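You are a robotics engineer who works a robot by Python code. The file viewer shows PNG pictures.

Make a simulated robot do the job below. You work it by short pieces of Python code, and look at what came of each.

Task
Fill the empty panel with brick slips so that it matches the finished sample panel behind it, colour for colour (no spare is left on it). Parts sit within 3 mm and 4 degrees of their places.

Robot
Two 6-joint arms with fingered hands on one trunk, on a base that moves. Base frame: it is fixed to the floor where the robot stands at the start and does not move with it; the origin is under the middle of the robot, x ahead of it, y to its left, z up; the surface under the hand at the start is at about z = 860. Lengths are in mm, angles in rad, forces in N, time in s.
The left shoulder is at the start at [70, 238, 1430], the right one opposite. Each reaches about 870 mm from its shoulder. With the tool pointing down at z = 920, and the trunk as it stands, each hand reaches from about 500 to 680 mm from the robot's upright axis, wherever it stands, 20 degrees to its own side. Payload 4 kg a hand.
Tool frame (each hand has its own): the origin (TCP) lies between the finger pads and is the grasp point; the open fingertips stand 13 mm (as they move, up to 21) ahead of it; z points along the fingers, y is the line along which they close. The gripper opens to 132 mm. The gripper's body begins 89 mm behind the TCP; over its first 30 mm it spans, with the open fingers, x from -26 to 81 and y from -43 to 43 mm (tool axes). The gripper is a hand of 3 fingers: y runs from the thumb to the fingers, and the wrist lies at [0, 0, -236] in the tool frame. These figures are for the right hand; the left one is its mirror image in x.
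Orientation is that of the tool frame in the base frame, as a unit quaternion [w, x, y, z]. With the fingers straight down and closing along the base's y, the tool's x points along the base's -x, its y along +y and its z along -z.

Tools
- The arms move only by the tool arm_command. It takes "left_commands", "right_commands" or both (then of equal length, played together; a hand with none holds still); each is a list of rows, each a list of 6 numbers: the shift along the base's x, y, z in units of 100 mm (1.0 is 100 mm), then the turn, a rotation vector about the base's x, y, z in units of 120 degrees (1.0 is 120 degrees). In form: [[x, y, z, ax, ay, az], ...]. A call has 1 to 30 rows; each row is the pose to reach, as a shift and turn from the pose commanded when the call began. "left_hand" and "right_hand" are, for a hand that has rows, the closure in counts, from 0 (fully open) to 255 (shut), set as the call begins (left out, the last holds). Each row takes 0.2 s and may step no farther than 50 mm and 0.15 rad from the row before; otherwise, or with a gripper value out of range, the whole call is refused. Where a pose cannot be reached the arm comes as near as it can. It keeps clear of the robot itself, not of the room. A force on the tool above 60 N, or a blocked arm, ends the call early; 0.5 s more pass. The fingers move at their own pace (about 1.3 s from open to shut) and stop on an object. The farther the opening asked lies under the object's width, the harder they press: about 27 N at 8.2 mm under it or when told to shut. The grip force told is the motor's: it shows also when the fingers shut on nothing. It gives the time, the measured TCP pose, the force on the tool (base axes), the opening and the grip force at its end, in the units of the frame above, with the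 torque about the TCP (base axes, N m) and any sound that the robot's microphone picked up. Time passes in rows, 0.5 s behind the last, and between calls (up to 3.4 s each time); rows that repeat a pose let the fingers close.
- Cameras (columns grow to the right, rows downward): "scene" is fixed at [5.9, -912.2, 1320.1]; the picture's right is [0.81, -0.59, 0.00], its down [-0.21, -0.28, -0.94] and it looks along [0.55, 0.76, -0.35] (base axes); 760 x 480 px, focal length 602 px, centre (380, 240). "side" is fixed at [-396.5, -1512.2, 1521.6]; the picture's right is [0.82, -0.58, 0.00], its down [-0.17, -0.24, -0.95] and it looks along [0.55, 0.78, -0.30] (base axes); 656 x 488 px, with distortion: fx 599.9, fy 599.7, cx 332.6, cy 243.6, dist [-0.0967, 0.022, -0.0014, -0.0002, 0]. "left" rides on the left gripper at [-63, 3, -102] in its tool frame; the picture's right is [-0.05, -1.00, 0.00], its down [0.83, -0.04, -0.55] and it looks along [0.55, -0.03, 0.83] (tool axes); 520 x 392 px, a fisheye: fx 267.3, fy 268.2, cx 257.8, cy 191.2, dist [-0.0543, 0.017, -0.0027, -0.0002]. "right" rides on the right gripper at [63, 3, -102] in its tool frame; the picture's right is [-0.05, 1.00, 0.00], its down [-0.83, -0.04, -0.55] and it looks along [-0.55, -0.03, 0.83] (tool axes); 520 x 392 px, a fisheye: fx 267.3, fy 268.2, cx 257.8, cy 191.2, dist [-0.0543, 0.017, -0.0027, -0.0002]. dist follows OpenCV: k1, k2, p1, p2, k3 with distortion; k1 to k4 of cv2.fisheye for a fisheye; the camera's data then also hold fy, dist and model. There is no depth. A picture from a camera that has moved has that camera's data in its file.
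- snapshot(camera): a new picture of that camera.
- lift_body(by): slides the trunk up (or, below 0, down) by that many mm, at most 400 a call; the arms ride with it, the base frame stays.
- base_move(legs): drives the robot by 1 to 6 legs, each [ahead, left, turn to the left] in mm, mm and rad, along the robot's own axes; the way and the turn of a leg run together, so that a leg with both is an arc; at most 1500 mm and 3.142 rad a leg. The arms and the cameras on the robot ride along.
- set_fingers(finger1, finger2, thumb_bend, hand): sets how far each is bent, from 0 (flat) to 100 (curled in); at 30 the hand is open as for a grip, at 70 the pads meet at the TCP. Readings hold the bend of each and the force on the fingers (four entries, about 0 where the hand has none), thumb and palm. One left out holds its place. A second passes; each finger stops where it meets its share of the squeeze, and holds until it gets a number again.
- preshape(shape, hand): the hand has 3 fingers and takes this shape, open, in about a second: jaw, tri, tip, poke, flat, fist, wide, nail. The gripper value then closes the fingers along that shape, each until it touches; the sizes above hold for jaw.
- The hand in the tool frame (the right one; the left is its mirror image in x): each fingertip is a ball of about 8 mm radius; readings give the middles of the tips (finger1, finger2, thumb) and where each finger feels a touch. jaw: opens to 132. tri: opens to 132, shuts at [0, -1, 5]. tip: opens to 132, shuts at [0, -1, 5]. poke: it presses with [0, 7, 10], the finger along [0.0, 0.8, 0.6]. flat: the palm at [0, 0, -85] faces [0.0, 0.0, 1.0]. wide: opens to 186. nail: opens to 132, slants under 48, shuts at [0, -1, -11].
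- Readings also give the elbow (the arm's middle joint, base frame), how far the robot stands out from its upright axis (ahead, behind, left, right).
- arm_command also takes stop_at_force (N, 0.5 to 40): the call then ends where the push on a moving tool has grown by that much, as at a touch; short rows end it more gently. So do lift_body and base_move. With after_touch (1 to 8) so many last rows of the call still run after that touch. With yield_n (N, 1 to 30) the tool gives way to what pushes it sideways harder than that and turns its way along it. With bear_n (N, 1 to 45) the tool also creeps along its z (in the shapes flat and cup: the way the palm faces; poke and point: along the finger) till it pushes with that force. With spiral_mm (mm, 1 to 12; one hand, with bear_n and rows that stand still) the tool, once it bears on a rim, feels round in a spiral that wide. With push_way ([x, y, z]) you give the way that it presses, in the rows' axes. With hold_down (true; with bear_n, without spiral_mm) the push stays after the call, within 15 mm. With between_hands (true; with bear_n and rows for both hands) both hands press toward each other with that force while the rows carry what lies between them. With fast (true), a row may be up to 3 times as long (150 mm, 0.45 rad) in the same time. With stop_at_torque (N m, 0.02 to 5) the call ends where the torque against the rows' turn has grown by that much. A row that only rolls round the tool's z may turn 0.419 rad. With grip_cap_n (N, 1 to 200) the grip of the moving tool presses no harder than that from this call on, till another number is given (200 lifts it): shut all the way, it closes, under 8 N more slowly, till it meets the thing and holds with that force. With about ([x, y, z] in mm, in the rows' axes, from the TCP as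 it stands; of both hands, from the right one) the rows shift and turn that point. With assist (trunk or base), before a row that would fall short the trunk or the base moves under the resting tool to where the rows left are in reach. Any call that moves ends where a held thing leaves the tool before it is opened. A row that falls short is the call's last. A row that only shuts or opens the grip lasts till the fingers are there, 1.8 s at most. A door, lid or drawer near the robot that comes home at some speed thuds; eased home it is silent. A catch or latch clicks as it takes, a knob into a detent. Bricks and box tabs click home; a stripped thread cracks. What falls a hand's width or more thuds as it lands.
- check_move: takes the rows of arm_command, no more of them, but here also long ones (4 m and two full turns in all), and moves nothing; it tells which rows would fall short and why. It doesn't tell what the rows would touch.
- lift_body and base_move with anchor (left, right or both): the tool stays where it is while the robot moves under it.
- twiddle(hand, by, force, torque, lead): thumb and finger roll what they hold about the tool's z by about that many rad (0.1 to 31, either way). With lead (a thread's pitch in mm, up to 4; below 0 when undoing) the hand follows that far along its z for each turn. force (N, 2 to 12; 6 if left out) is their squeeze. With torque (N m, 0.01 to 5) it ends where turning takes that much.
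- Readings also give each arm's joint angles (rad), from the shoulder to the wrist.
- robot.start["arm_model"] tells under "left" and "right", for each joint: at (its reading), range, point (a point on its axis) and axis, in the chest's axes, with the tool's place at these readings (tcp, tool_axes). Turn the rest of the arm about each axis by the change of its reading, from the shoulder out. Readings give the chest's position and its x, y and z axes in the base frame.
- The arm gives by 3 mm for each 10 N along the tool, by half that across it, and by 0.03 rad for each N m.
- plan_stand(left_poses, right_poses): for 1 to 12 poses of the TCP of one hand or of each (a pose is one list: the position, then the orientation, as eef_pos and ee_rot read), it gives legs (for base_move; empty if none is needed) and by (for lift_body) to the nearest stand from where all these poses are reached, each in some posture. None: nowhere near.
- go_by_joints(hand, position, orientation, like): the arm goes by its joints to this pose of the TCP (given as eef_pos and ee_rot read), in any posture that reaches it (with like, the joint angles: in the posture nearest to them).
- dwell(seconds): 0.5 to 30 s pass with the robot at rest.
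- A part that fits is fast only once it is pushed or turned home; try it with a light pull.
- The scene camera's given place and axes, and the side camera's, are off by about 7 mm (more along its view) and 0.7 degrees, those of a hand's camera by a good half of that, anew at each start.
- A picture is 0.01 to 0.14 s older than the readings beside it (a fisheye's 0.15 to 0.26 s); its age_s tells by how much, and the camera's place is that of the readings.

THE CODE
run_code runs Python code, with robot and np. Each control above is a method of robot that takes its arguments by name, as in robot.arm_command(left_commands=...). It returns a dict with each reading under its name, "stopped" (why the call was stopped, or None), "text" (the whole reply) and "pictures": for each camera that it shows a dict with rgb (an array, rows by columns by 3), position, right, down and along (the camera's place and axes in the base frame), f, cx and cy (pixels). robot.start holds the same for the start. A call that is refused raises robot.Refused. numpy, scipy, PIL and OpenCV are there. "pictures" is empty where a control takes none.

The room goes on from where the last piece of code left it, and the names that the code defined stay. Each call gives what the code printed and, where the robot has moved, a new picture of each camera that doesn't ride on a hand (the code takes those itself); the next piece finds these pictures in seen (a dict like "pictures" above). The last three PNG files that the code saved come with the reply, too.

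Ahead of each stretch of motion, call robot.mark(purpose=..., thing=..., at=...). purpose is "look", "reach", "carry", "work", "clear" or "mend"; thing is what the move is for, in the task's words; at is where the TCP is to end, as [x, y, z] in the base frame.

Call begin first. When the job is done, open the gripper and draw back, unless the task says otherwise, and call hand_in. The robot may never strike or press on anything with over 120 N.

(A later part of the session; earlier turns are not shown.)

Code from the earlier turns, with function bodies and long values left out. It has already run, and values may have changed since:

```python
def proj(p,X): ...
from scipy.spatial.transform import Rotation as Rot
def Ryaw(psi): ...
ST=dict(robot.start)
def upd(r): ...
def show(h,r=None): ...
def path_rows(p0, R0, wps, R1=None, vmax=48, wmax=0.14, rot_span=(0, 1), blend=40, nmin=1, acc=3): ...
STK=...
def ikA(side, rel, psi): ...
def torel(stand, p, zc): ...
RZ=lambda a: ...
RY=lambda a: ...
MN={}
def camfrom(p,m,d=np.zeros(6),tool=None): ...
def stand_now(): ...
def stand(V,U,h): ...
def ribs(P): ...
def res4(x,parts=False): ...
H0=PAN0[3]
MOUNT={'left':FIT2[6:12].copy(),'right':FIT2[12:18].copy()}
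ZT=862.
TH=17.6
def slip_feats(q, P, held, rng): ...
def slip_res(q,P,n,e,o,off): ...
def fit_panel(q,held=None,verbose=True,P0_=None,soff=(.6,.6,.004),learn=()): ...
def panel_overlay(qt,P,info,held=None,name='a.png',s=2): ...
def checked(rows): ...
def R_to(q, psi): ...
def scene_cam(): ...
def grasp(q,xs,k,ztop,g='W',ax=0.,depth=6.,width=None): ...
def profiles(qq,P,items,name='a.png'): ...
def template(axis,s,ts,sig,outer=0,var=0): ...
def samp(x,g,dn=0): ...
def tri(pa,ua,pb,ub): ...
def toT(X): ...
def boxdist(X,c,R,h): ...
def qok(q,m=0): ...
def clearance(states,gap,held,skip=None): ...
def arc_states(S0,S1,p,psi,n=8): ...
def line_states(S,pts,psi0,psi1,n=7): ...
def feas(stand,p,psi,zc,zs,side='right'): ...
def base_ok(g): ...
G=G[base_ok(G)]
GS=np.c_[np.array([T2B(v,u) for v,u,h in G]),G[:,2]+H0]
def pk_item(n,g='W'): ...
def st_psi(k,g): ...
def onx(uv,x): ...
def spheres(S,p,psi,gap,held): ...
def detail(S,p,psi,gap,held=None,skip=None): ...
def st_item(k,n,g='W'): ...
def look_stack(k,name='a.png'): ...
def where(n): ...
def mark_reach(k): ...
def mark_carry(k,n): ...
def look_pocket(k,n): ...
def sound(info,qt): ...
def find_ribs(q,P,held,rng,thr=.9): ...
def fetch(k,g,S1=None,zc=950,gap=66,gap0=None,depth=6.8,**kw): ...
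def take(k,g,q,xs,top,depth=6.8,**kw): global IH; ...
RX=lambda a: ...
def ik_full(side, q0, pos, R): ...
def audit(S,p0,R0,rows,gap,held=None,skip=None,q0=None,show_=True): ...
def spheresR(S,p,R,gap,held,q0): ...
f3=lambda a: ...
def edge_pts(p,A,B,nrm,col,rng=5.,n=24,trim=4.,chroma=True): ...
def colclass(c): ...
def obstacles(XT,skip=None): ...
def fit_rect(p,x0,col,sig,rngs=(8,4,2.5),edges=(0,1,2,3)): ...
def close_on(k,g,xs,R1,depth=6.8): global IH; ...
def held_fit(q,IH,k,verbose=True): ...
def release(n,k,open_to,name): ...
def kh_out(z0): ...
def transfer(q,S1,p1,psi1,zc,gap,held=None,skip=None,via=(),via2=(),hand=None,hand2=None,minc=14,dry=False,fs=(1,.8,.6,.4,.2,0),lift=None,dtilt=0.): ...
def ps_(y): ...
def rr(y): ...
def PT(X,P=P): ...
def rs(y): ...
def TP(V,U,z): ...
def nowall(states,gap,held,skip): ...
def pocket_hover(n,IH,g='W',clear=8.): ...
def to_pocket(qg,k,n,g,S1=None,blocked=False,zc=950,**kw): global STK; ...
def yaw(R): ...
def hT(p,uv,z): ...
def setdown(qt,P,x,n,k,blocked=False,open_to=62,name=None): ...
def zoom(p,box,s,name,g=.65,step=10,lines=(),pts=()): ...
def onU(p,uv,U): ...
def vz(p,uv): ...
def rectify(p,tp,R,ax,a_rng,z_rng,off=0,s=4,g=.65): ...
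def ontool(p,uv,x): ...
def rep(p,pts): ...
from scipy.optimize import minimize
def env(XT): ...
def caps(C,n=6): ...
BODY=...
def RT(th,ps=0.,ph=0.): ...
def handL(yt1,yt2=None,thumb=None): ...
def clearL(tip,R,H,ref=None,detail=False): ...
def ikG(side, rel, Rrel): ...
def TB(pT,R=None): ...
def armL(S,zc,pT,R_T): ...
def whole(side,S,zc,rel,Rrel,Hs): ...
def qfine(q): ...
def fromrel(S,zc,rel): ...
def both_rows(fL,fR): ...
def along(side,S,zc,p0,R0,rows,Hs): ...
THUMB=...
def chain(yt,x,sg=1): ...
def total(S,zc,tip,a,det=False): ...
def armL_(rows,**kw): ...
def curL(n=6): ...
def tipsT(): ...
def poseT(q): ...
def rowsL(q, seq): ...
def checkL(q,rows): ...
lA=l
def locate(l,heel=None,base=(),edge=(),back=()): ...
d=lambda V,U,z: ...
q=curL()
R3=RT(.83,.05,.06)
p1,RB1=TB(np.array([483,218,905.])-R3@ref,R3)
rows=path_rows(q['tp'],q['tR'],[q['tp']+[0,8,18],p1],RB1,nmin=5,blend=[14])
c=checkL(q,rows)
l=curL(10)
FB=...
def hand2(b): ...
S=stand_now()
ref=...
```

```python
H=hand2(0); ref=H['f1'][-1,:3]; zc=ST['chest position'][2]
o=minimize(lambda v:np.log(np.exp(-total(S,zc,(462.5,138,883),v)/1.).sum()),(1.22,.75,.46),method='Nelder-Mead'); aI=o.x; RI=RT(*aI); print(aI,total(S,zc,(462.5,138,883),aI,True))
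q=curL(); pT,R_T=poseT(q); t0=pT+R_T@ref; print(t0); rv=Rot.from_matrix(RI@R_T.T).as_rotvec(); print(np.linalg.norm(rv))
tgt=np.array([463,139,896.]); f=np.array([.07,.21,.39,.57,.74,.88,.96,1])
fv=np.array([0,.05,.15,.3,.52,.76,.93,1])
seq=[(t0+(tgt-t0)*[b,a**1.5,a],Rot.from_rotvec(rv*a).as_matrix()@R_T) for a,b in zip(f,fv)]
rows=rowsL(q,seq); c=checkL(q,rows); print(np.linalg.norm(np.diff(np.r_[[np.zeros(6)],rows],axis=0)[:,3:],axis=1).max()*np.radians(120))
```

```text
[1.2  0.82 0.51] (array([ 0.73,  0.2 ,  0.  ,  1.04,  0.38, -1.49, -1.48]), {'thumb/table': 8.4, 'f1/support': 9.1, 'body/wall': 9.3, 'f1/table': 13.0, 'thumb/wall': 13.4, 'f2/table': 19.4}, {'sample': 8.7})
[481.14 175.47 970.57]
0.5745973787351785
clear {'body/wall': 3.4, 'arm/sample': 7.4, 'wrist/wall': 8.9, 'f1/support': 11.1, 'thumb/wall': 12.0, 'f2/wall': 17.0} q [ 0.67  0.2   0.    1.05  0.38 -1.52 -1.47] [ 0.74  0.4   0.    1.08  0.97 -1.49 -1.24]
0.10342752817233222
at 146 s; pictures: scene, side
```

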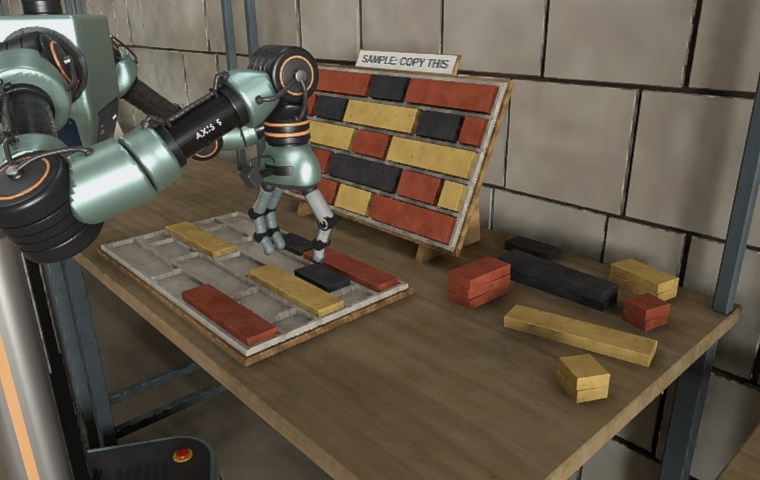

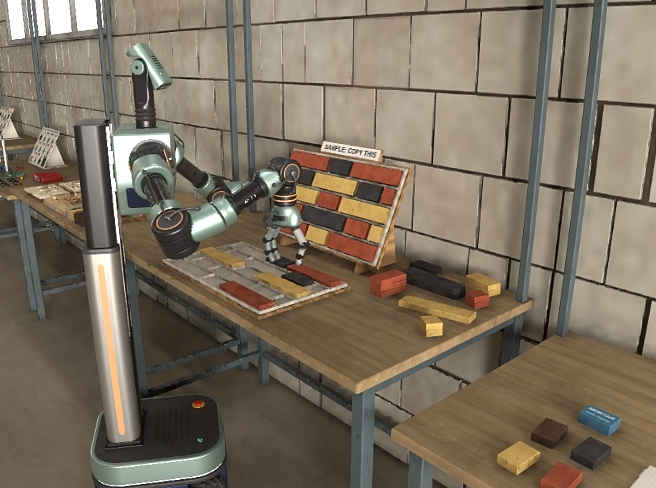

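```python
seq=[(t0+(tgt-t0)*[a,a**1.5,a],Rot.from_rotvec(rv*a).as_matrix()@R_T) for a in f]+[((462.5,138,z),RI) for z in (891,886.5,882,878.5)]
rows=rowsL(q,seq); c=checkL(q,rows[:-1]); assert min(c.values())>6.5
r=armL_(rows,stop_at_force=5); print(ST['left_touch'] if 'left_touch' in r else 'no touch', toT(np.array(ST['left_eef_pos'])),ST['left_bend'],'F table axes',RZ(-H0)@ST['left_force'])
l=curL(8); zoom(l,(0,0,520,392),2,'a.png',step=20)
```

```text
clear {'arm/sample': 7.2, 'thumb/table': 7.4, 'body/wall': 7.9, 'f1/support': 9.0, 'wrist/wall': 11.8, 'f1/table': 12.0, 'thumb/wall': 12.9, 'f2/table': 18.4} q [ 0.66  0.2   0.    1.04  0.38 -1.53 -1.48] [ 0.74  0.4   0.    1.08  0.97 -1.48 -1.23]
left t 149.3 pos [899.2 368.6 845.2] yaw -1.811 tilt [ 208.85 -313.  ] F [1.6, 0.8, 4.7] T [-0.43, 0.19, 0.07] gap 66.3 grip 2.4 q [0.73, 0.201, 0.0, 1.044, 0.398, -1.482, -1.477] stop None
tips [[-11.9, 106.0, -14.6], [12.1, 102.3, -12.8], [0.0, 27.6, -35.9]] ff [4.8, 0.0, 0.0, 0.0, 0.0, 0.1] f1 at [464.  135.3 883. ] f2 [487.8 131.9 886.8]
[[-13.6, 104.5, -10.1], None, None] [[512.36 224.49 845.2 ]] [0.0, 0.0, 98.0] F table axes [1.68 0.62 4.7 ]
at 149 s; pictures: scene, side, a.png
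```

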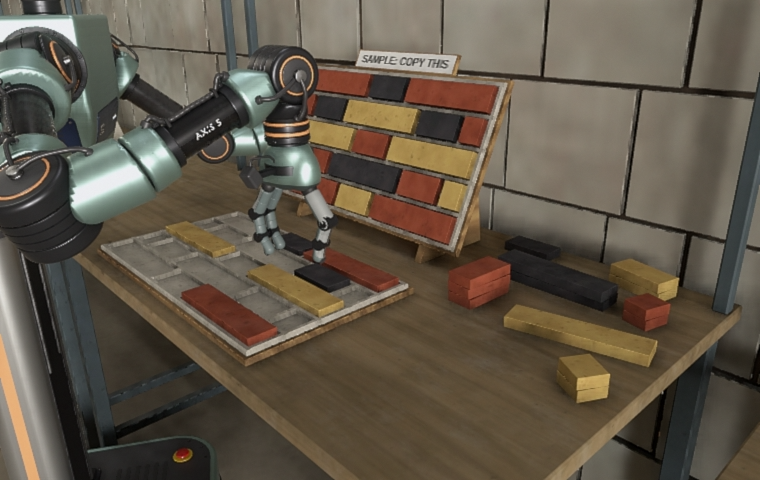

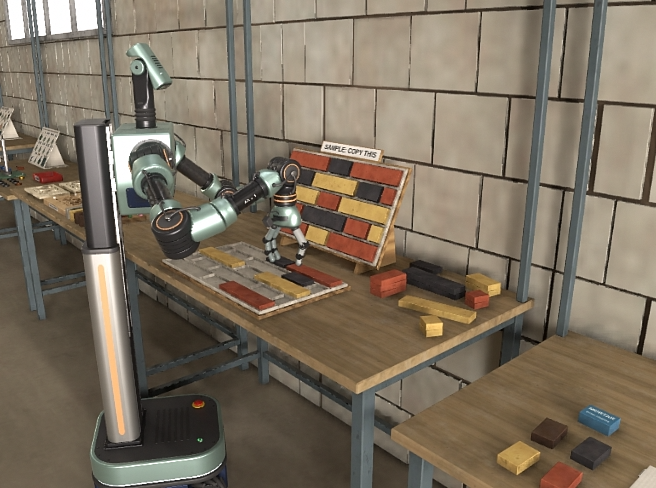

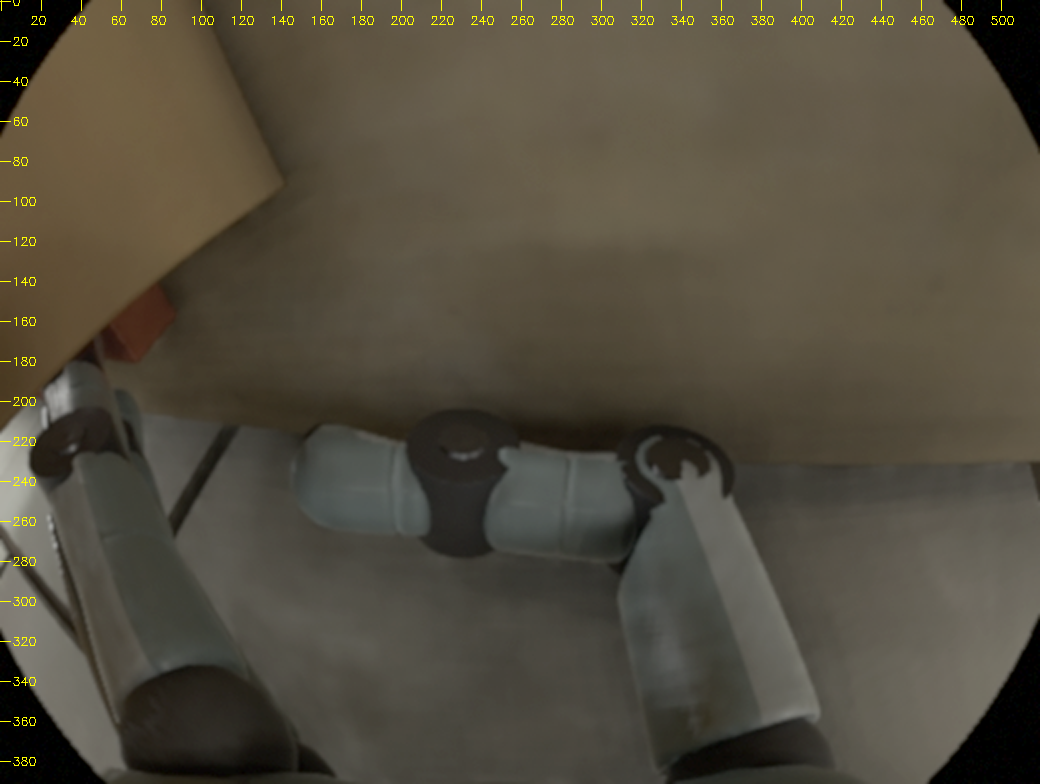

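```python
lD=l
robot.mark(purpose='work',thing='long red brick slips: drag the stack out from behind the sample panel',at=TB((505,240,850)).round(0).tolist())
r=upd(robot.set_fingers(finger1=6,hand='left')); show('left'); print(ST['left_fingertips'],ST['left_finger forces'],ST['left_touch'],ST['left_bend'],'F table axes',RZ(-H0)@ST['left_force'],tipsT())
l=curL(8); zoom(l,(0,60,210,260),4,'a.png',step=10); print('B top corner before',hT(lD,(67.5,180),ZT+TH),hT(lD,(88,157),ZT),'heel',hT(lD,(141,91),ZT))
```

```text
left t 150.3 pos [897.6 365.4 847.1] yaw -1.815 tilt [ 205.46 -322.65] F [-1.0, -0.4, 8.8] T [-0.76, 0.21, -0.09] gap 63.6 grip 4.3 q [0.737, 0.202, 0.0, 1.037, 0.41, -1.484, -1.482] stop None
[[-12.7, 101.5, -11.8], [12.1, 102.3, -12.8], [0.0, 27.6, -35.9]] [8.5, 0.0, 0.0, 0.0, 0.0, 0.0] [[-13.0, 100.1, -7.2], None, None] [0.0, 0.0, 98.0] F table axes [-1.04 -0.29  8.8 ] [[463.64 137.22 882.28]
 [486.22 130.38 890.02]
 [495.87 208.88 887.75]]
B top corner before [474.8 154.2 879.6] [476.1 151.8 862. ] heel [453.8 210.  862. ]
at 150 s; pictures: scene, side, a.png
```

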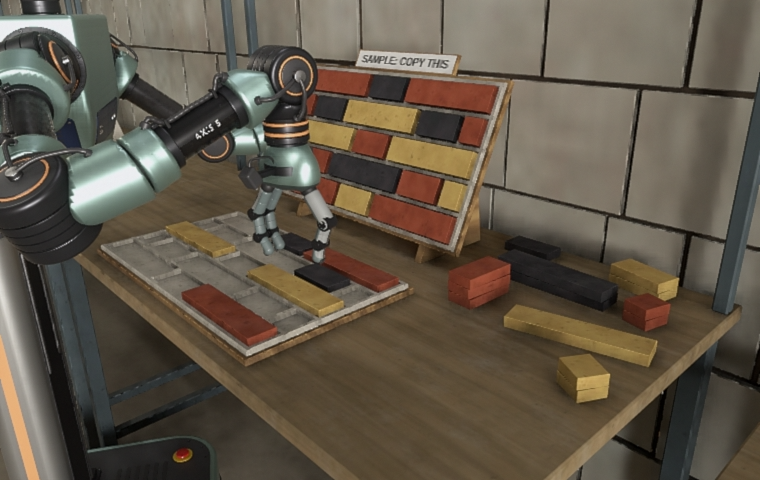

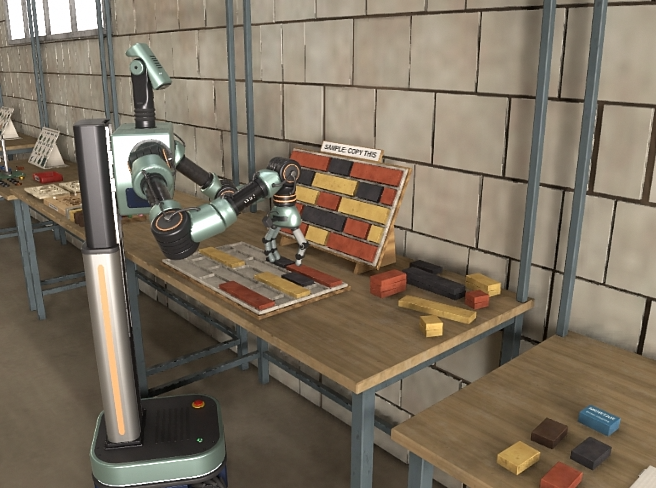

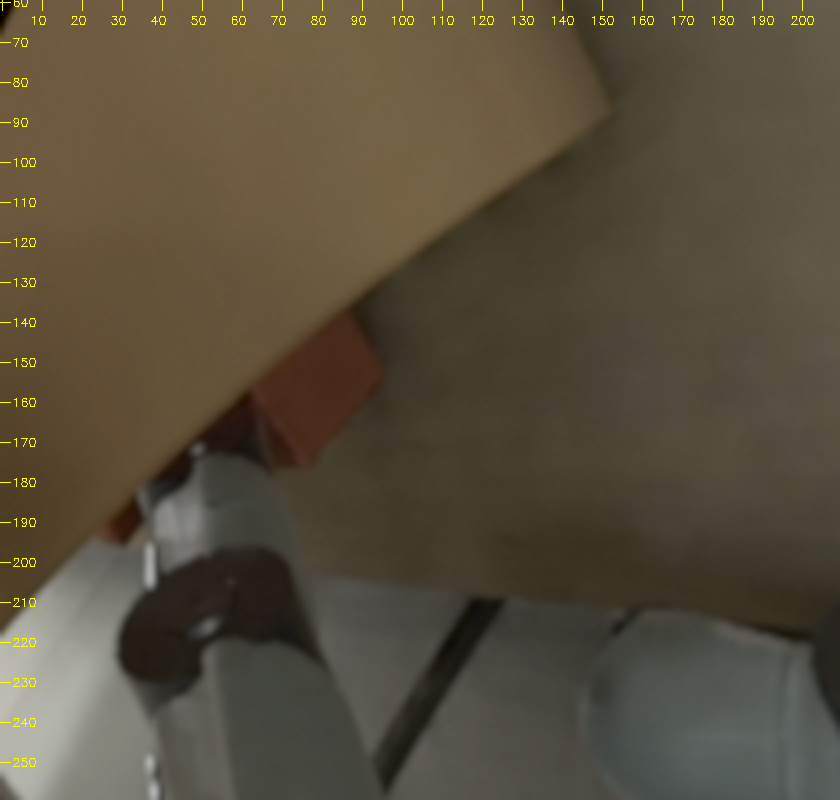

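```python
q=curL(); pT,R_T=poseT(q); t0=pT+R_T@ref; print(t0)
rvS=Rot.from_matrix(RT(1.33,.36,.37)@RI.T).as_rotvec()
def swing(f,dz): return (t0+[f*29,f*11,dz],Rot.from_rotvec(rvS*f).as_matrix()@R_T)
rows=rowsL(q,[swing(.04,-2),swing(.16,-3),swing(.31,-3),swing(.45,-3)]); c=checkL(q,rows); assert min(c.values())>3
r=armL_(rows); print(ST['left_touch'] if 'left_touch' in r else 'no touch',ST['left_bend'],'F table axes',RZ(-H0)@ST['left_force'])
l=curL(8); zoom(l,(0,40,210,240),4,'a.png',step=10,lines=[[TB((475,153,862)),TB((475,153,879.6)),TB((425,157,879.6))]])
```

```text
[463.59 136.09 883.98]
clear {'thumb/table': 2.5, 'body/wall': 7.2, 'f1/table': 11.0, 'f1/support': 11.2, 'thumb/wall': 12.1, 'arm/sample': 12.7, 'f2/table': 15.4, 'wrist/wall': 19.1} q [ 0.74  0.2   0.    0.98  0.38 -1.5  -1.48] [ 0.76  0.2   0.    1.01  0.41 -1.46 -1.35]
Traceback (most recent call last):
  File "code125", line 4, in <module>
    rows=rowsL(q,[swing(.04,-2),swing(.16,-3),swing(.31,-3),swing(.45,-3)]); c=checkL(q,rows); assert min(c.values())>3
                                                                                                      ^^^^^^^^^^^^^^^^^
AssertionError
at 150 s; pictures: scene, side
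```

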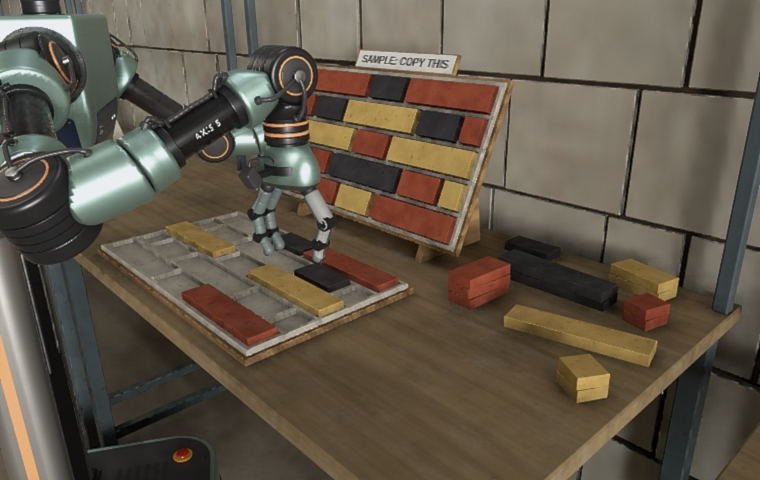

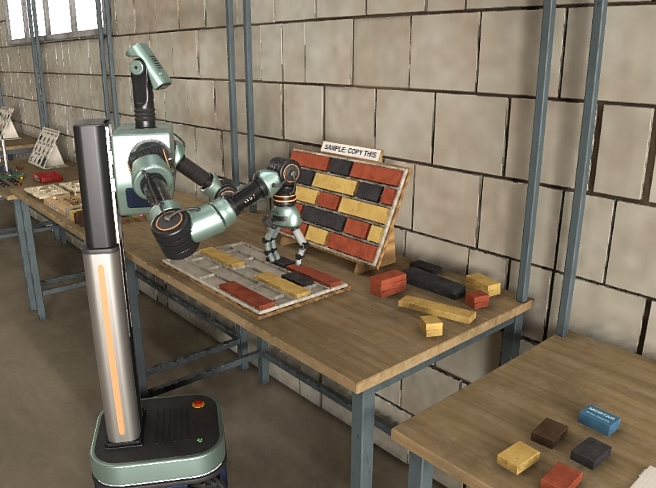

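```python
ax=np.cross([0,0,1],R_T[:,1]); ax/=np.linalg.norm(ax)   # turning about this lowers the fingertips against the thumb
def swing(f,dz,e): return (t0+[f*29,f*11,dz],Rot.from_rotvec(rvS*f).as_matrix()@Rot.from_rotvec(ax*e).as_matrix()@R_T)
rows=rowsL(q,[swing(.04,-2,.017),swing(.16,-3,.025),swing(.31,-3,.025),swing(.45,-3,.025)]); c=checkL(q,rows); assert min(c.values())>4
r=armL_(rows); print(ST['left_touch'] if 'left_touch' in r else 'no touch',ST['left_bend'],'F table axes',RZ(-H0)@ST['left_force'])
l=curL(8); zoom(l,(0,40,210,240),4,'a.png',step=10,lines=[[TB((475,153,862)),TB((475,153,879.6)),TB((425,157,879.6))]])
```

```text
clear {'thumb/table': 5.8, 'body/wall': 7.5, 'arm/sample': 8.8, 'f1/table': 11.0, 'f1/support': 11.2, 'thumb/wall': 12.0, 'f2/table': 15.4, 'wrist/wall': 19.8} q [ 0.74  0.19  0.    0.98  0.35 -1.52 -1.47] [ 0.77  0.2   0.    1.02  0.38 -1.47 -1.35]
left t 151.7 pos [893.9 376.2 848.9] yaw -1.668 tilt [ 168.22 -262.98] F [-3.1, -1.6, 9.9] T [-0.81, 0.12, -0.34] gap 64.2 grip 4.8 q [0.763, 0.197, 0.0, 1.011, 0.356, -1.539, -1.349] stop None
tips [[-11.7, 103.3, -13.1], [12.1, 102.3, -12.8], [-0.6, 27.6, -34.9]] ff [9.4, 0.0, 0.0, 0.1, 0.0, 0.1] f1 at [474.8 140.2 884.2] f2 [498.1 137.3 888.1]
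[[-12.5, 101.5, -6.4], None, None] [0.0, 0.0, 98.0] F table axes [-3.26 -1.25  9.9 ]
at 152 s; pictures: scene, side, a.png
```

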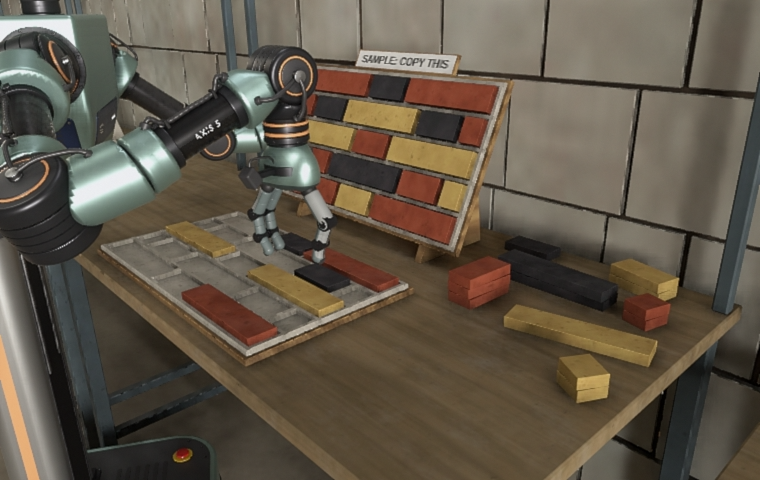

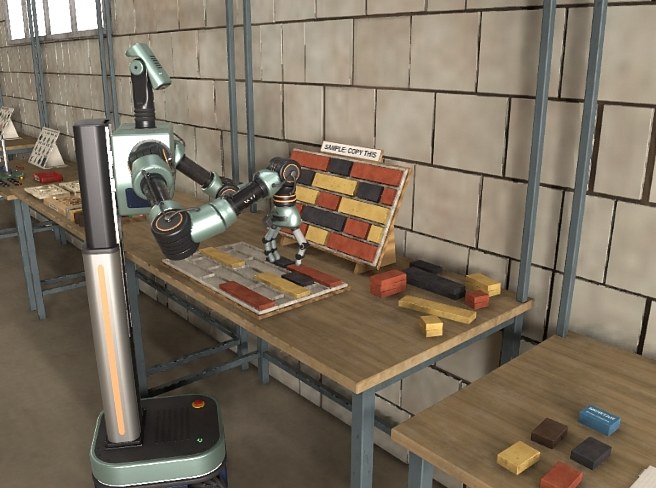

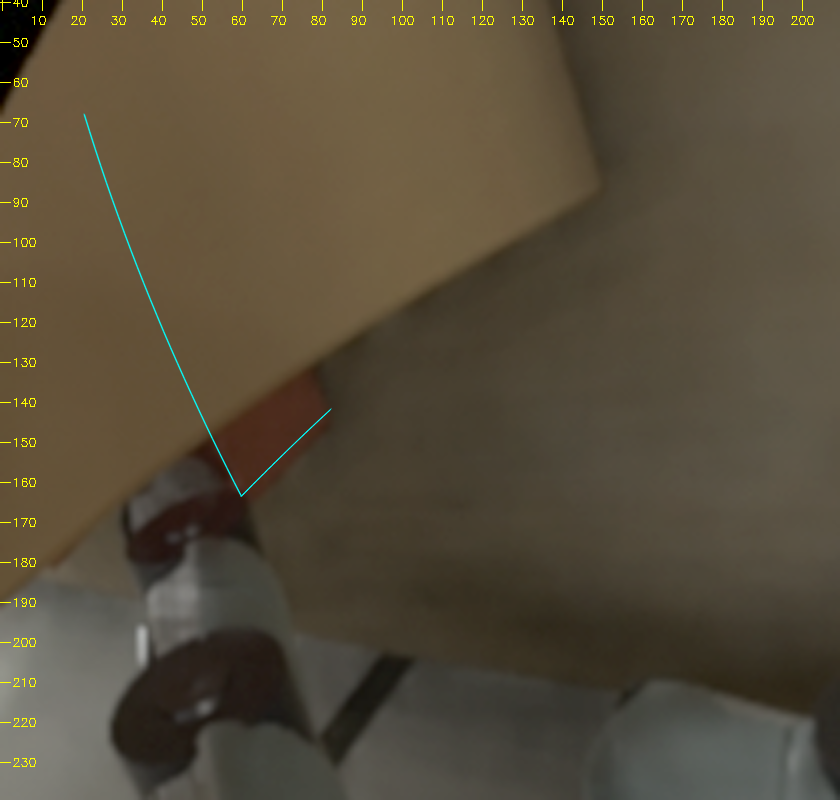

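```python
q=curL(); pT,R_T=poseT(q); t0=pT+R_T@ref
rvb=-rvS*.42
rows=rowsL(q,[(t0+[-12.5*f,-3*f,0],Rot.from_rotvec(rvb*f).as_matrix()@R_T) for f in (.3,.65,1)]); c=checkL(q,rows); assert min(c.values())>4
r=armL_(rows); print(ST['left_touch'] if 'left_touch' in r else 'no touch',ST['left_bend'],'F table axes',RZ(-H0)@ST['left_force'])
l=curL(8); zoom(l,(0,40,210,240),4,'a.png',step=10,lines=[[TB((475,153,862)),TB((475,153,879.6)),TB((425,157,879.6))]])
```

```text
clear {'body/wall': 8.3, 'thumb/table': 8.5, 'arm/sample': 9.2, 'f1/support': 9.3, 'thumb/wall': 12.9, 'f1/table': 14.0, 'f2/table': 19.0} q [ 0.74  0.2   0.    1.    0.36 -1.51 -1.48] [ 0.76  0.2   0.    1.03  0.38 -1.48 -1.39]
left t 152.5 pos [899.6 371.2 850.2] yaw -1.787 tilt [ 213.56 -301.31] F [4.2, 0.9, 11.1] T [-1.08, 0.53, 0.46] gap 62.8 grip 6.1 q [0.733, 0.201, 0.0, 1.054, 0.382, -1.492, -1.452] stop None
tips [[-12.2, 100.9, -11.8], [12.1, 102.3, -12.8], [-0.6, 27.6, -34.9]] ff [11.6, 0.0, 0.0, 0.1, 0.0, 0.0] f1 at [469.3 140.4 883.8] f2 [491.3 133.6 891.5]
[[-12.7, 100.3, -5.9], None, None] [1.0, 0.0, 98.0] F table axes [ 4.27  0.44 11.1 ]
at 153 s; pictures: scene, side, a.png
```

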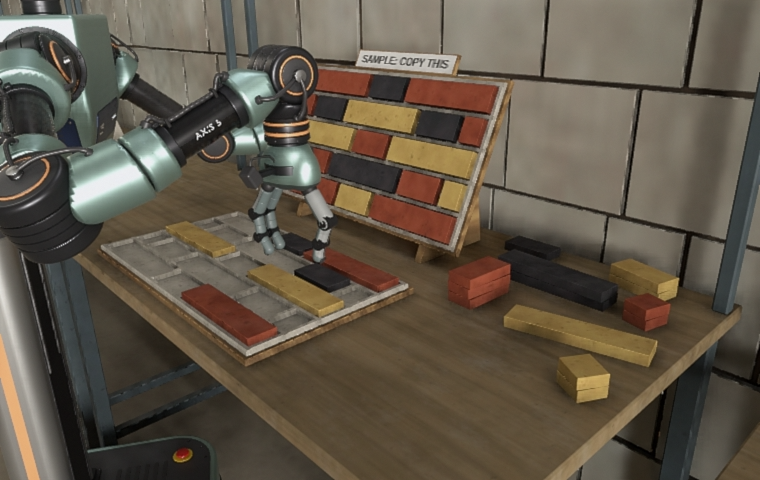

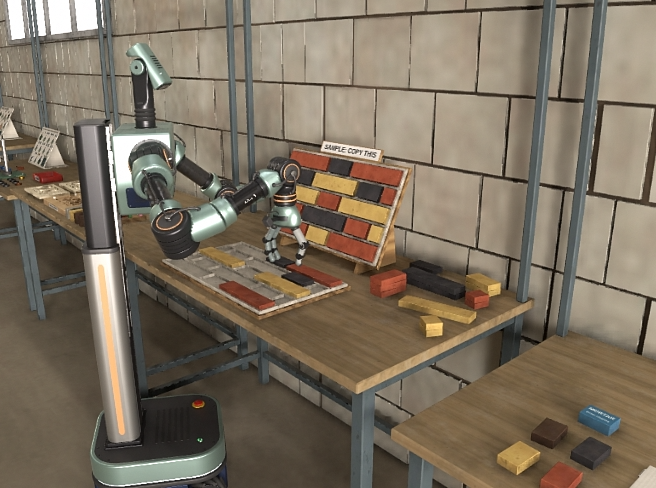

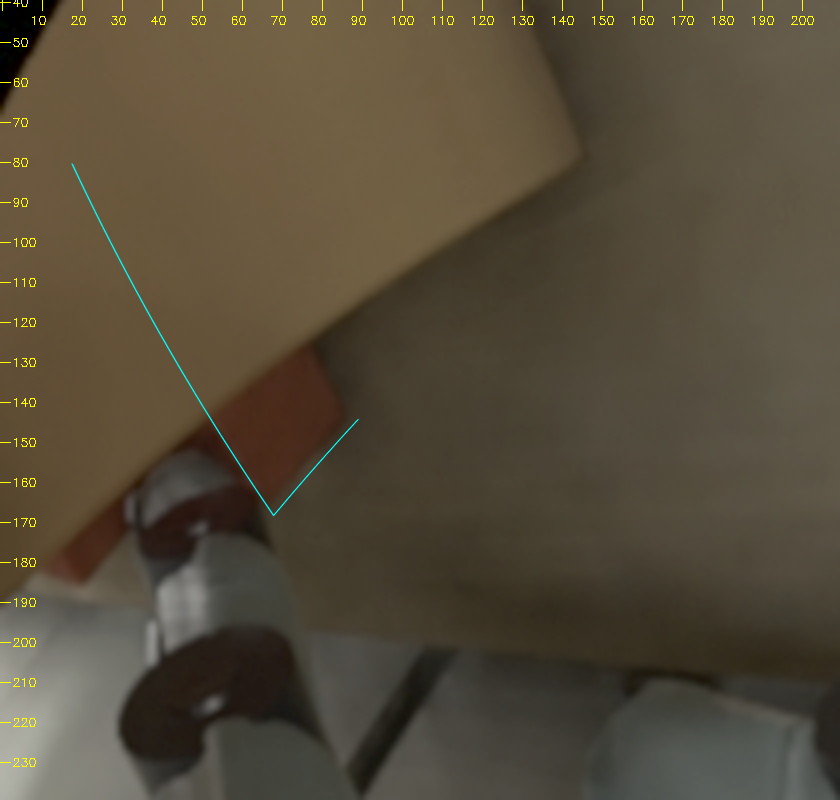

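```python
def RW(eta,lam=0.):
    # right hand: closing across a slip that points along V (turned by eta), camera towards the robot, leaning back by lam
    return RZ(eta)@RY(-lam)@Ryaw(np.pi/2)
print(RW(0,.26))
def RM(t,ph=0.):
    # left hand: camera on the +U side, tipped by t towards -U
    return RZ(ph)@RX(-t)@np.array([[0,-1,0],[-1,0,0],[0,0,-1.]]).T
print(RM(.3),np.linalg.det(RM(.3)),RT(1.27,np.pi/2,0))
RP=[((150,100,900),RW(0,-.1)),((238,100,890),RW(0,-.1)),((152,100,890),RW(0,.16)),((250,95,877),RW(0,.26)),((200,-35,877),RW(-.3,.26)),((254,40,877),RW(.15,.26))]
def ikT(side,SS,zc,pT,R_T):
    p,R=TB(pT,R_T); Rr=Rot.from_rotvec(np.outer(-SS[:,2],[0,0,1])).as_matrix()@R
    return ikG(side,torel(SS,p,zc),Rr)
def qgood(q):
    with np.errstate(invalid='ignore'):
        return (q[:,0]>-.6)&(q[:,1]>-.10-.12*np.maximum(0,q[:,0]-.2))&(q[:,1]<1.3)&(q[:,3]>.5)&(q[:,3]<2.33)&(abs(q[:,4])<2.5)&(q[:,5]>-1.95)&(q[:,5]<-.35)&(abs(q[:,6])<2.85)
G2=np.array([(V,U,h) for V in range(-420,-170,15) for U in range(60,400,20) for h in np.arange(-.7,.5,.1)]); G2=G2[base_ok(G2*[1,-1,-1])&base_ok(G2)]
GS2=np.array([stand(*g) for g in G2])
for zc in (1240,1300,1360,1430):
    m=np.ones(len(G2),bool)
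    for pT,R_ in RP: m&=qgood(ikT('right',GS2,zc,pT,R_))
    out=[]
    for t in (.2,.5):
      for camp in [(480,380,1020),(480,400,1080),(470,450,1050)]:
        R_=RM(t); pT=np.array(camp)-R_@[-63,3,-102]; m2=m&qgood(ikT('left',GS2,zc,pT,R_)); out.append(int(m2.sum()))
        if m2.any() and t==.5 and camp[1]==400: print('   ',G2[m2].round(1).tolist()[:12])
    print(zc,m.sum(),out)
```

```text
[[-0.97  0.    0.26]
 [ 0.    1.    0.  ]
 [-0.26  0.   -0.97]]
[[ 0.   -1.    0.  ]
 [-0.96  0.   -0.3 ]
 [ 0.3   0.   -0.96]] 0.9999999999999997 [[ 0.   -1.    0.  ]
 [-0.96 -0.   -0.3 ]
 [ 0.3   0.   -0.96]]
1240 0 [0, 0, 0, 0, 0, 0]
1300 0 [0, 0, 0, 0, 0, 0]
1360 93 [0, 0, 0, 0, 0, 0]
1430 296 [0, 0, 0, 0, 0, 0]
at 153 s; pictures: none, as the robot has not moved
```

```python
RF={}
for zc in (1330,1380,1430):
    m=np.ones(len(G2),bool)
    for pT,R_ in RP: m&=qgood(ikT('right',GS2,zc,pT,R_))
    RF[zc]=m; g=G2[m]; sh=np.c_[g[:,0]+66*np.cos(g[:,2])-238*np.sin(g[:,2]),g[:,1]+66*np.sin(g[:,2])+238*np.cos(g[:,2])]
    dd=np.linalg.norm(sh-[330,480],axis=1); o=np.argsort(dd)[:5]; print(zc,m.sum(),np.c_[g[o],sh[o],dd[o]].round(1).tolist())
t0c,Mc=MN['left']
def viewL(pT,R_,pts):
    p,R=TB(pT,R_); c=camfrom(lA,MOUNT['left'],tool=(p,R)); uv=proj(c,np.array([TB(x) for x in pts])); return uv,toT(c['position'])[0]
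rng_=np.random.default_rng(0); H=hand2(0); ref=H['f1'][-1,:3]; cands=[]
TG=[(500,230,880),(455,150,880),(420,-50,880),(380,-50,880)]
for i in range(6000):
    R_=Rot.random(random_state=rng_).as_matrix()
    if R_[2,2]>.1 or R_[1,2]>.1 or R_[0,2]<-.05: continue
    camp=np.array([rng_.uniform(462,500),rng_.uniform(300,430),rng_.uniform(970,1090)]); pT=camp-R_@[-63,3,-102]
    uv,_=viewL(pT,R_,TG)
    if not((uv[:,0]>70)&(uv[:,0]<450)&(((uv[:,1]>15)&(uv[:,1]<195))|((uv[:,1]>285)&(uv[:,1]<378)&(uv[:,0]>165)&(uv[:,0]<305)))).all(): continue
    if clearL(pT+R_@ref,R_,H).min()<10: continue
    for zc in RF:
        m2=RF[zc]&qgood(ikT('left',GS2,zc,pT,R_))
        if m2.any(): cands.append((int(m2.sum()),zc,camp.round(0),R_,pT,m2))
cands.sort(key=lambda c:-c[0]); print(len(cands))
for c in cands[:8]: print(c[0],c[1],c[2],'z',c[3][:,2].round(2),'camside',-c[3][:,0].round(2),G2[c[5]][:3].round(1).tolist())
```

```text
1330 5 [[-360.0, 300.0, 0.4, -391.9, 544.9, 724.8], [-375.0, 300.0, 0.4, -406.9, 544.9, 739.7], [-390.0, 300.0, 0.4, -421.9, 544.9, 754.7], [-405.0, 300.0, 0.4, -436.9, 544.9, 769.6], [-420.0, 300.0, 0.4, -451.9, 544.9, 784.6]]
1380 192 [[-210.0, 320.0, 0.2, -192.6, 566.4, 529.7], [-225.0, 320.0, 0.2, -207.6, 566.4, 544.5], [-240.0, 280.0, 0.3, -247.3, 526.9, 579.2], [-315.0, 320.0, -0.0, -249.0, 558.0, 584.2], [-255.0, 280.0, 0.3, -262.3, 526.9, 594.1]]
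1430 296 [[-195.0, 320.0, -0.0, -129.0, 558.0, 465.6], [-210.0, 320.0, -0.0, -144.0, 558.0, 480.4], [-195.0, 300.0, 0.1, -153.1, 543.4, 487.2], [-195.0, 320.0, 0.1, -153.1, 563.4, 490.2], [-225.0, 320.0, -0.0, -159.0, 558.0, 495.2]]
6
5 1430 [ 462.  408. 1056.] z [ 0.36 -0.66 -0.66] camside [ 0.72 -0.25  0.65] [[-240.0, 320.0, -0.0], [-225.0, 320.0, -0.0], [-210.0, 300.0, 0.1]]
5 1430 [ 469.  400. 1079.] z [ 0.32 -0.88 -0.35] camside [0.95 0.31 0.09] [[-240.0, 320.0, -0.0], [-225.0, 300.0, 0.1], [-225.0, 320.0, -0.0]]
2 1430 [ 483.  379. 1085.] z [ 0.25 -0.67 -0.7 ] camside [0.94 0.   0.33] [[-240.0, 320.0, -0.0], [-225.0, 320.0, -0.0]]
2 1430 [ 491.  388. 1068.] z [ 0.15 -0.83 -0.53] camside [ 0.92  0.31 -0.23] [[-210.0, 320.0, -0.0], [-195.0, 320.0, -0.0]]
1 1430 [ 484.  395. 1071.] z [-0.02 -0.68 -0.73] camside [ 0.91 -0.31  0.26] [[-195.0, 320.0, -0.0]]
1 1430 [479. 412. 995.] z [ 0.41 -0.86 -0.3 ] camside [ 0.79  0.5  -0.35] [[-195.0, 320.0, -0.0]]
at 153 s; pictures: none, as the robot has not moved
```

```python
SA=stand(-210,318,0.); print([ikT('right',SA[None],1430,pT,R_)[0].round(2).tolist() for pT,R_ in RP])
Rpinch=RM(.3); res=[]
for i in range(30000):
    R_=Rot.from_rotvec(rng_.normal(0,.5,3)+[0,-.15,-.6]).as_matrix()@RM(.6)
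    camp=np.array([rng_.uniform(470,505),rng_.uniform(300,440),rng_.uniform(980,1100)]); pT=camp-R_@[-63,3,-102]
    q_=ikT('left',SA[None],1430,pT,R_)
    if not qgood(q_)[0] or q_[0,3]<.62: continue
    uv,_=viewL(pT,R_,TG)
    if not((uv[:,0]>90)&(uv[:,0]<450)&(uv[:,1]>20)&(uv[:,1]<195)).all(): continue
    if clearL(pT+R_@ref,R_,H).min()<14: continue
    qq,ca=armL(SA,1430,pT,R_)
    if min(ca.values())<20: continue
    res.append((np.linalg.norm(Rot.from_matrix(R_@Rpinch.T).as_rotvec())+(camp[1]-300)/300-(camp[0]-470)/100,camp.round(0),R_,pT,qq,uv))
res.sort(key=lambda c:c[0]); print(len(res))
for c in res[:6]: print(round(c[0],2),c[1],'tcp',c[3].round(0),'z',c[2][:,2].round(2),'camside',-c[2][:,0].round(2),c[4].round(2),c[5].round(0).tolist())
```

```text
[[-0.1, -0.07, -0.0, 1.84, -0.08, -1.84, -1.59], [0.17, -0.05, 0.0, 1.5, -0.05, -1.77, -1.57], [-0.29, -0.09, -0.0, 1.97, -0.08, -1.52, -1.61], [-0.06, -0.05, -0.0, 1.7, -0.05, -1.38, -1.58], [-0.21, 0.36, -0.0, 1.8, 0.25, -1.33, -1.18], [-0.04, 0.16, -0.0, 1.68, 0.19, -1.37, -1.71]]
107
0.91 [ 500.  408. 1077.] tcp [ 489.  294. 1041.] z [ 0.26 -0.71 -0.65] camside [ 0.63  0.64 -0.45] [ 0.86 -0.16  0.    0.63  0.72 -1.16  2.47] [[180.0, 60.0], [184.0, 121.0], [223.0, 174.0], [207.0, 187.0]]
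0.94 [ 496.  427. 1094.] tcp [ 491.  311. 1062.] z [ 0.26 -0.72 -0.65] camside [ 0.53  0.67 -0.52] [ 0.83 -0.13  0.    0.74  0.72 -1.24  2.63] [[183.0, 51.0], [178.0, 108.0], [208.0, 163.0], [191.0, 175.0]]
0.96 [ 494.  427. 1080.] tcp [ 485.  313. 1043.] z [ 0.24 -0.69 -0.68] camside [ 0.57  0.67 -0.48] [ 0.84 -0.14  0.    0.69  0.69 -1.24  2.57] [[201.0, 64.0], [198.0, 121.0], [228.0, 175.0], [212.0, 186.0]]
1.04 [ 482.  439. 1100.] tcp [ 456.  331. 1054.] z [ 0.06 -0.63 -0.77] camside [ 0.55  0.67 -0.5 ] [ 0.9  -0.13  0.    0.7   0.6  -1.47  2.65] [[265.0, 52.0], [255.0, 106.0], [276.0, 165.0], [258.0, 174.0]]
1.04 [ 491.  432. 1085.] tcp [ 476.  319. 1049.] z [ 0.2  -0.71 -0.67] camside [ 0.6   0.63 -0.49] [ 0.83 -0.12  0.    0.73  0.72 -1.3   2.54] [[210.0, 54.0], [207.0, 110.0], [237.0, 163.0], [221.0, 175.0]]
1.05 [ 485.  434. 1098.] tcp [ 492.  318. 1069.] z [ 0.33 -0.7  -0.63] camside [ 0.47  0.7  -0.53] [ 0.75 -0.13  0.    0.9   0.69 -1.23  2.75] [[174.0, 55.0], [165.0, 111.0], [189.0, 168.0], [173.0, 179.0]]
at 153 s; pictures: none, as the robot has not moved
```

```python
res=[]
for i in range(30000):
    a=(rng_.uniform(.1,.9),rng_.uniform(-3.3,-1.4),rng_.uniform(-.1,.6)); R_=RT(*a)
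    camp=np.array([rng_.uniform(470,505),rng_.uniform(300,440),rng_.uniform(980,1100)]); pT=camp-R_@[-63,3,-102]
    q_=ikT('left',SA[None],1430,pT,R_)
    if not qgood(q_)[0] or q_[0,3]<.62: continue
    uv,_=viewL(pT,R_,TG)
    if not((uv[:,0]>80)&(uv[:,0]<440)&(uv[:,1]>20)&(uv[:,1]<195)).all(): continue
    if clearL(pT+R_@ref,R_,H).min()<14: continue
    qq,ca=armL(SA,1430,pT,R_)
    if min(ca.values())<20: continue
    res.append((qq[6]*.5+(camp[1]-300)/300-(camp[0]-470)/100,camp.round(0),R_,pT,qq,uv,np.round(a,2)))
res.sort(key=lambda c:c[0]); print(len(res))
for c in res[:8]: print(round(c[0],2),c[1],'tcp',c[3].round(0),c[6],c[4].round(2),c[5].round(0).tolist())
```

```text
846
0.55 [ 500.  372. 1075.] tcp [469. 316. 974.] [ 0.85 -2.47  0.41] [ 0.78 -0.16  0.    0.63  0.57 -1.1   1.22] [[263.0, 106.0], [331.0, 131.0], [406.0, 124.0], [410.0, 146.0]]
0.55 [ 489.  359. 1092.] tcp [447. 305. 993.] [ 0.81 -2.5   0.2 ] [ 0.8  -0.16  0.    0.64  0.64 -1.26  1.08] [[215.0, 80.0], [291.0, 92.0], [374.0, 75.0], [381.0, 97.0]]
0.57 [ 484.  365. 1089.] tcp [ 457.  283. 1006.] [ 0.53 -2.49  0.32] [ 0.71 -0.14  0.    0.68  0.96 -1.11  0.98] [[170.0, 135.0], [243.0, 148.0], [323.0, 127.0], [331.0, 149.0]]
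0.57 [ 472.  360. 1094.] tcp [ 442.  286. 1004.] [ 0.54 -2.34  0.23] [ 0.72 -0.12  0.    0.66  0.96 -1.19  0.78] [[164.0, 127.0], [241.0, 126.0], [321.0, 93.0], [333.0, 113.0]]
0.59 [ 487.  389. 1099.] tcp [ 449.  324. 1006.] [ 0.67 -2.45  0.19] [ 0.78 -0.09  0.    0.65  0.85 -1.28  0.94] [[205.0, 94.0], [273.0, 101.0], [345.0, 79.0], [354.0, 99.0]]
0.6 [ 484.  363. 1100.] tcp [ 436.  308. 1004.] [ 0.78 -2.54  0.12] [ 0.8  -0.14  0.    0.67  0.69 -1.34  1.05] [[197.0, 70.0], [272.0, 79.0], [355.0, 59.0], [363.0, 81.0]]
0.61 [ 479.  367. 1081.] tcp [441. 321. 977.] [ 0.85 -2.36  0.21] [ 0.76 -0.14  0.    0.68  0.62 -1.26  0.95] [[234.0, 64.0], [312.0, 72.0], [390.0, 52.0], [400.0, 73.0]]
0.61 [ 488.  389. 1070.] tcp [473. 293. 999.] [ 0.43 -2.57  0.45] [ 0.68 -0.12  0.    0.64  1.12 -0.98  0.98] [[179.0, 157.0], [243.0, 181.0], [314.0, 170.0], [319.0, 192.0]]
at 153 s; pictures: none, as the robot has not moved
```

```python
aM=(.7,-2.5,.27); RMon=RT(*aM); pMon=np.array([490,378,1088.])-RMon@[-63,3,-102]; print(pMon,total(SA,1430,pMon+RMon@ref,aM,True),viewL(pMon,RMon,TG)[0].round(0).tolist())
robot.mark(purpose='clear',thing='long red brick slips behind the sample panel',at=TB((460,440,900)).round(0).tolist())
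q=curL(); pT,R_T=poseT(q); t0=pT+R_T@ref; print(t0)
Re=RT(1.12,.1,.3); rv=Rot.from_matrix(Re@R_T.T).as_rotvec()
way=[((467,141,895),0.02),((467,146,908),.06),((470,162,918),.16),((474,190,924),.3),((476,226,928),.46),((474,264,931),.62),((470,299,933),.77),((465,326,935),.9),((462,340,936),1)]
rows=rowsL(q,[(t,Rot.from_rotvec(rv*f).as_matrix()@R_T) for t,f in way]); c=checkL(q,rows); assert min(c.values())>6
armL_(rows)
q=curL(); pT,R_T=poseT(q); print([sorted(clearL(pT+R_T@ref+[0,0,z],R_T,H,detail=True).items()) for z in (0,100,188)],[min(armL(stand_now(),1242+z,pT+[0,0,z],R_T)[1].values()) for z in (0,100,188)])
```

```text
[454.37 310.79 995.29] (array([ 0.75, -0.12,  0.  ,  0.67,  0.78, -1.2 ,  1.06]), {}, {}) [[213.0, 100.0], [283.0, 115.0], [358.0, 100.0], [365.0, 121.0]]
[468.58 138.79 885.49]
clear {'body/wall': 8.6, 'arm/sample': 11.6, 'thumb/wall': 12.6, 'f1/support': 13.2, 'thumb/table': 18.4} q [ 0.3   0.21  0.    1.07  0.39 -1.61 -1.44] [ 0.73  0.81  0.    1.46  1.13 -1.49 -0.93]
left t 154.8 pos [821.9 566.  872.3] yaw -1.295 tilt [ 153.23 -379.09] F [-0.3, 0.5, 0.0] T [-0.01, 0.02, -0.01] gap 58.2 grip 0.0 q [0.297, 0.801, 0.0, 1.473, 1.101, -1.518, -0.946] stop None
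tips [[-12.0, 93.8, -5.4], [12.1, 102.3, -12.8], [-0.6, 27.6, -33.8]] ff [0.1, 0.0, 0.0, 0.0, 0.0, 0.0] f1 at [458.3 344.1 914.5] f2 [482.4 343.8 925.7]
[[], [], []] [95.4, 95.4, 95.4]
at 155 s; pictures: scene, side
```

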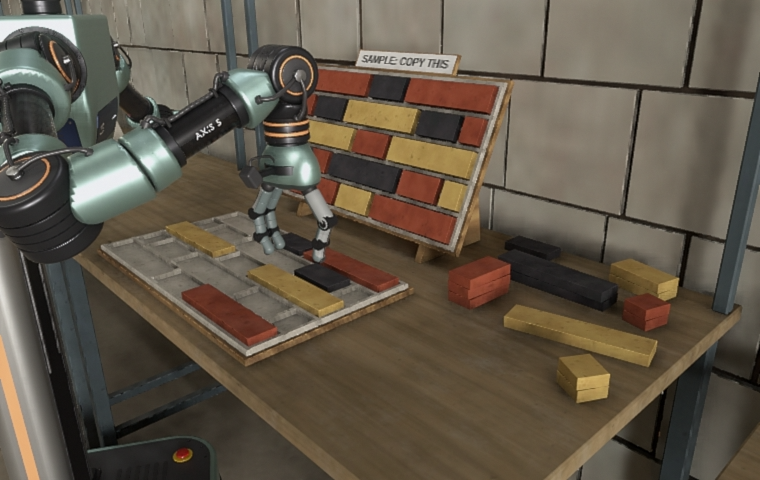

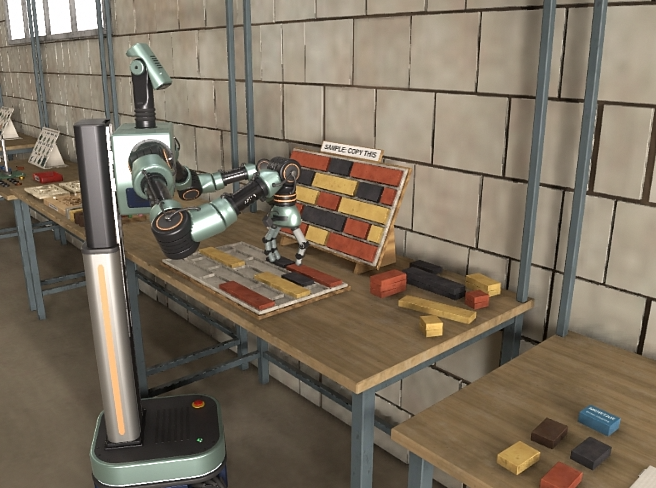

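```python
robot.mark(purpose='reach',thing='long yellow brick slip (first as a pusher for the red slips)',at=np.r_[STK['YL']['c'][:2],877].round(0).tolist())
r=upd(robot.lift_body(by=187)); print(ST['chest position'],ST['left_eef_pos'],ST['right_eef_pos'],ST['right_joint angles'],ST['left_joint angles'])
it=st_item('YL',1)
for a in (0,np.pi):
    m=feas(GS,it[1],it[2]+a,1430,it[3])&base_ok(G); g=G[m]; dd=np.linalg.norm(g[:,:2]-[-210,318],axis=1)+450*abs(g[:,2]); o=np.argsort(dd)[:5]; print(a,np.c_[g[o],dd[o]].round(1).tolist(),ikA('right',torel(GS[m][o[0]],np.r_[it[1],877],1430),it[2]+a-GS[m][o[0]][2]))
```

```text
[154.5, 357.1, 1428.5] [821.4, 565.1, 1057.1] [374.9, -207.8, 1198.9] [0.298, 1.14, 0.0, 1.969, 1.285, -2.005, -1.948] [0.297, 0.801, 0.0, 1.473, 1.101, -1.52, -0.946]
0 [[-200.0, 40.0, 0.0, 278.2], [-200.0, 20.0, 0.0, 298.2], [-220.0, 20.0, 0.0, 298.2], [-220.0, 0.0, 0.0, 318.2], [-200.0, 0.0, 0.0, 318.2]] [[ 0.32  0.73  0.    0.82  0.71 -1.31 -0.7 ]]
3.141592653589793 [[-200.0, 40.0, 0.0, 278.2], [-220.0, 20.0, 0.0, 298.2], [-200.0, 20.0, 0.0, 298.2], [-220.0, 0.0, 0.0, 318.2], [-200.0, 0.0, 0.0, 318.2]] [[ 0.32  0.73  0.    0.82  0.71 -1.31  2.44]]
at 158 s; pictures: scene, side
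```

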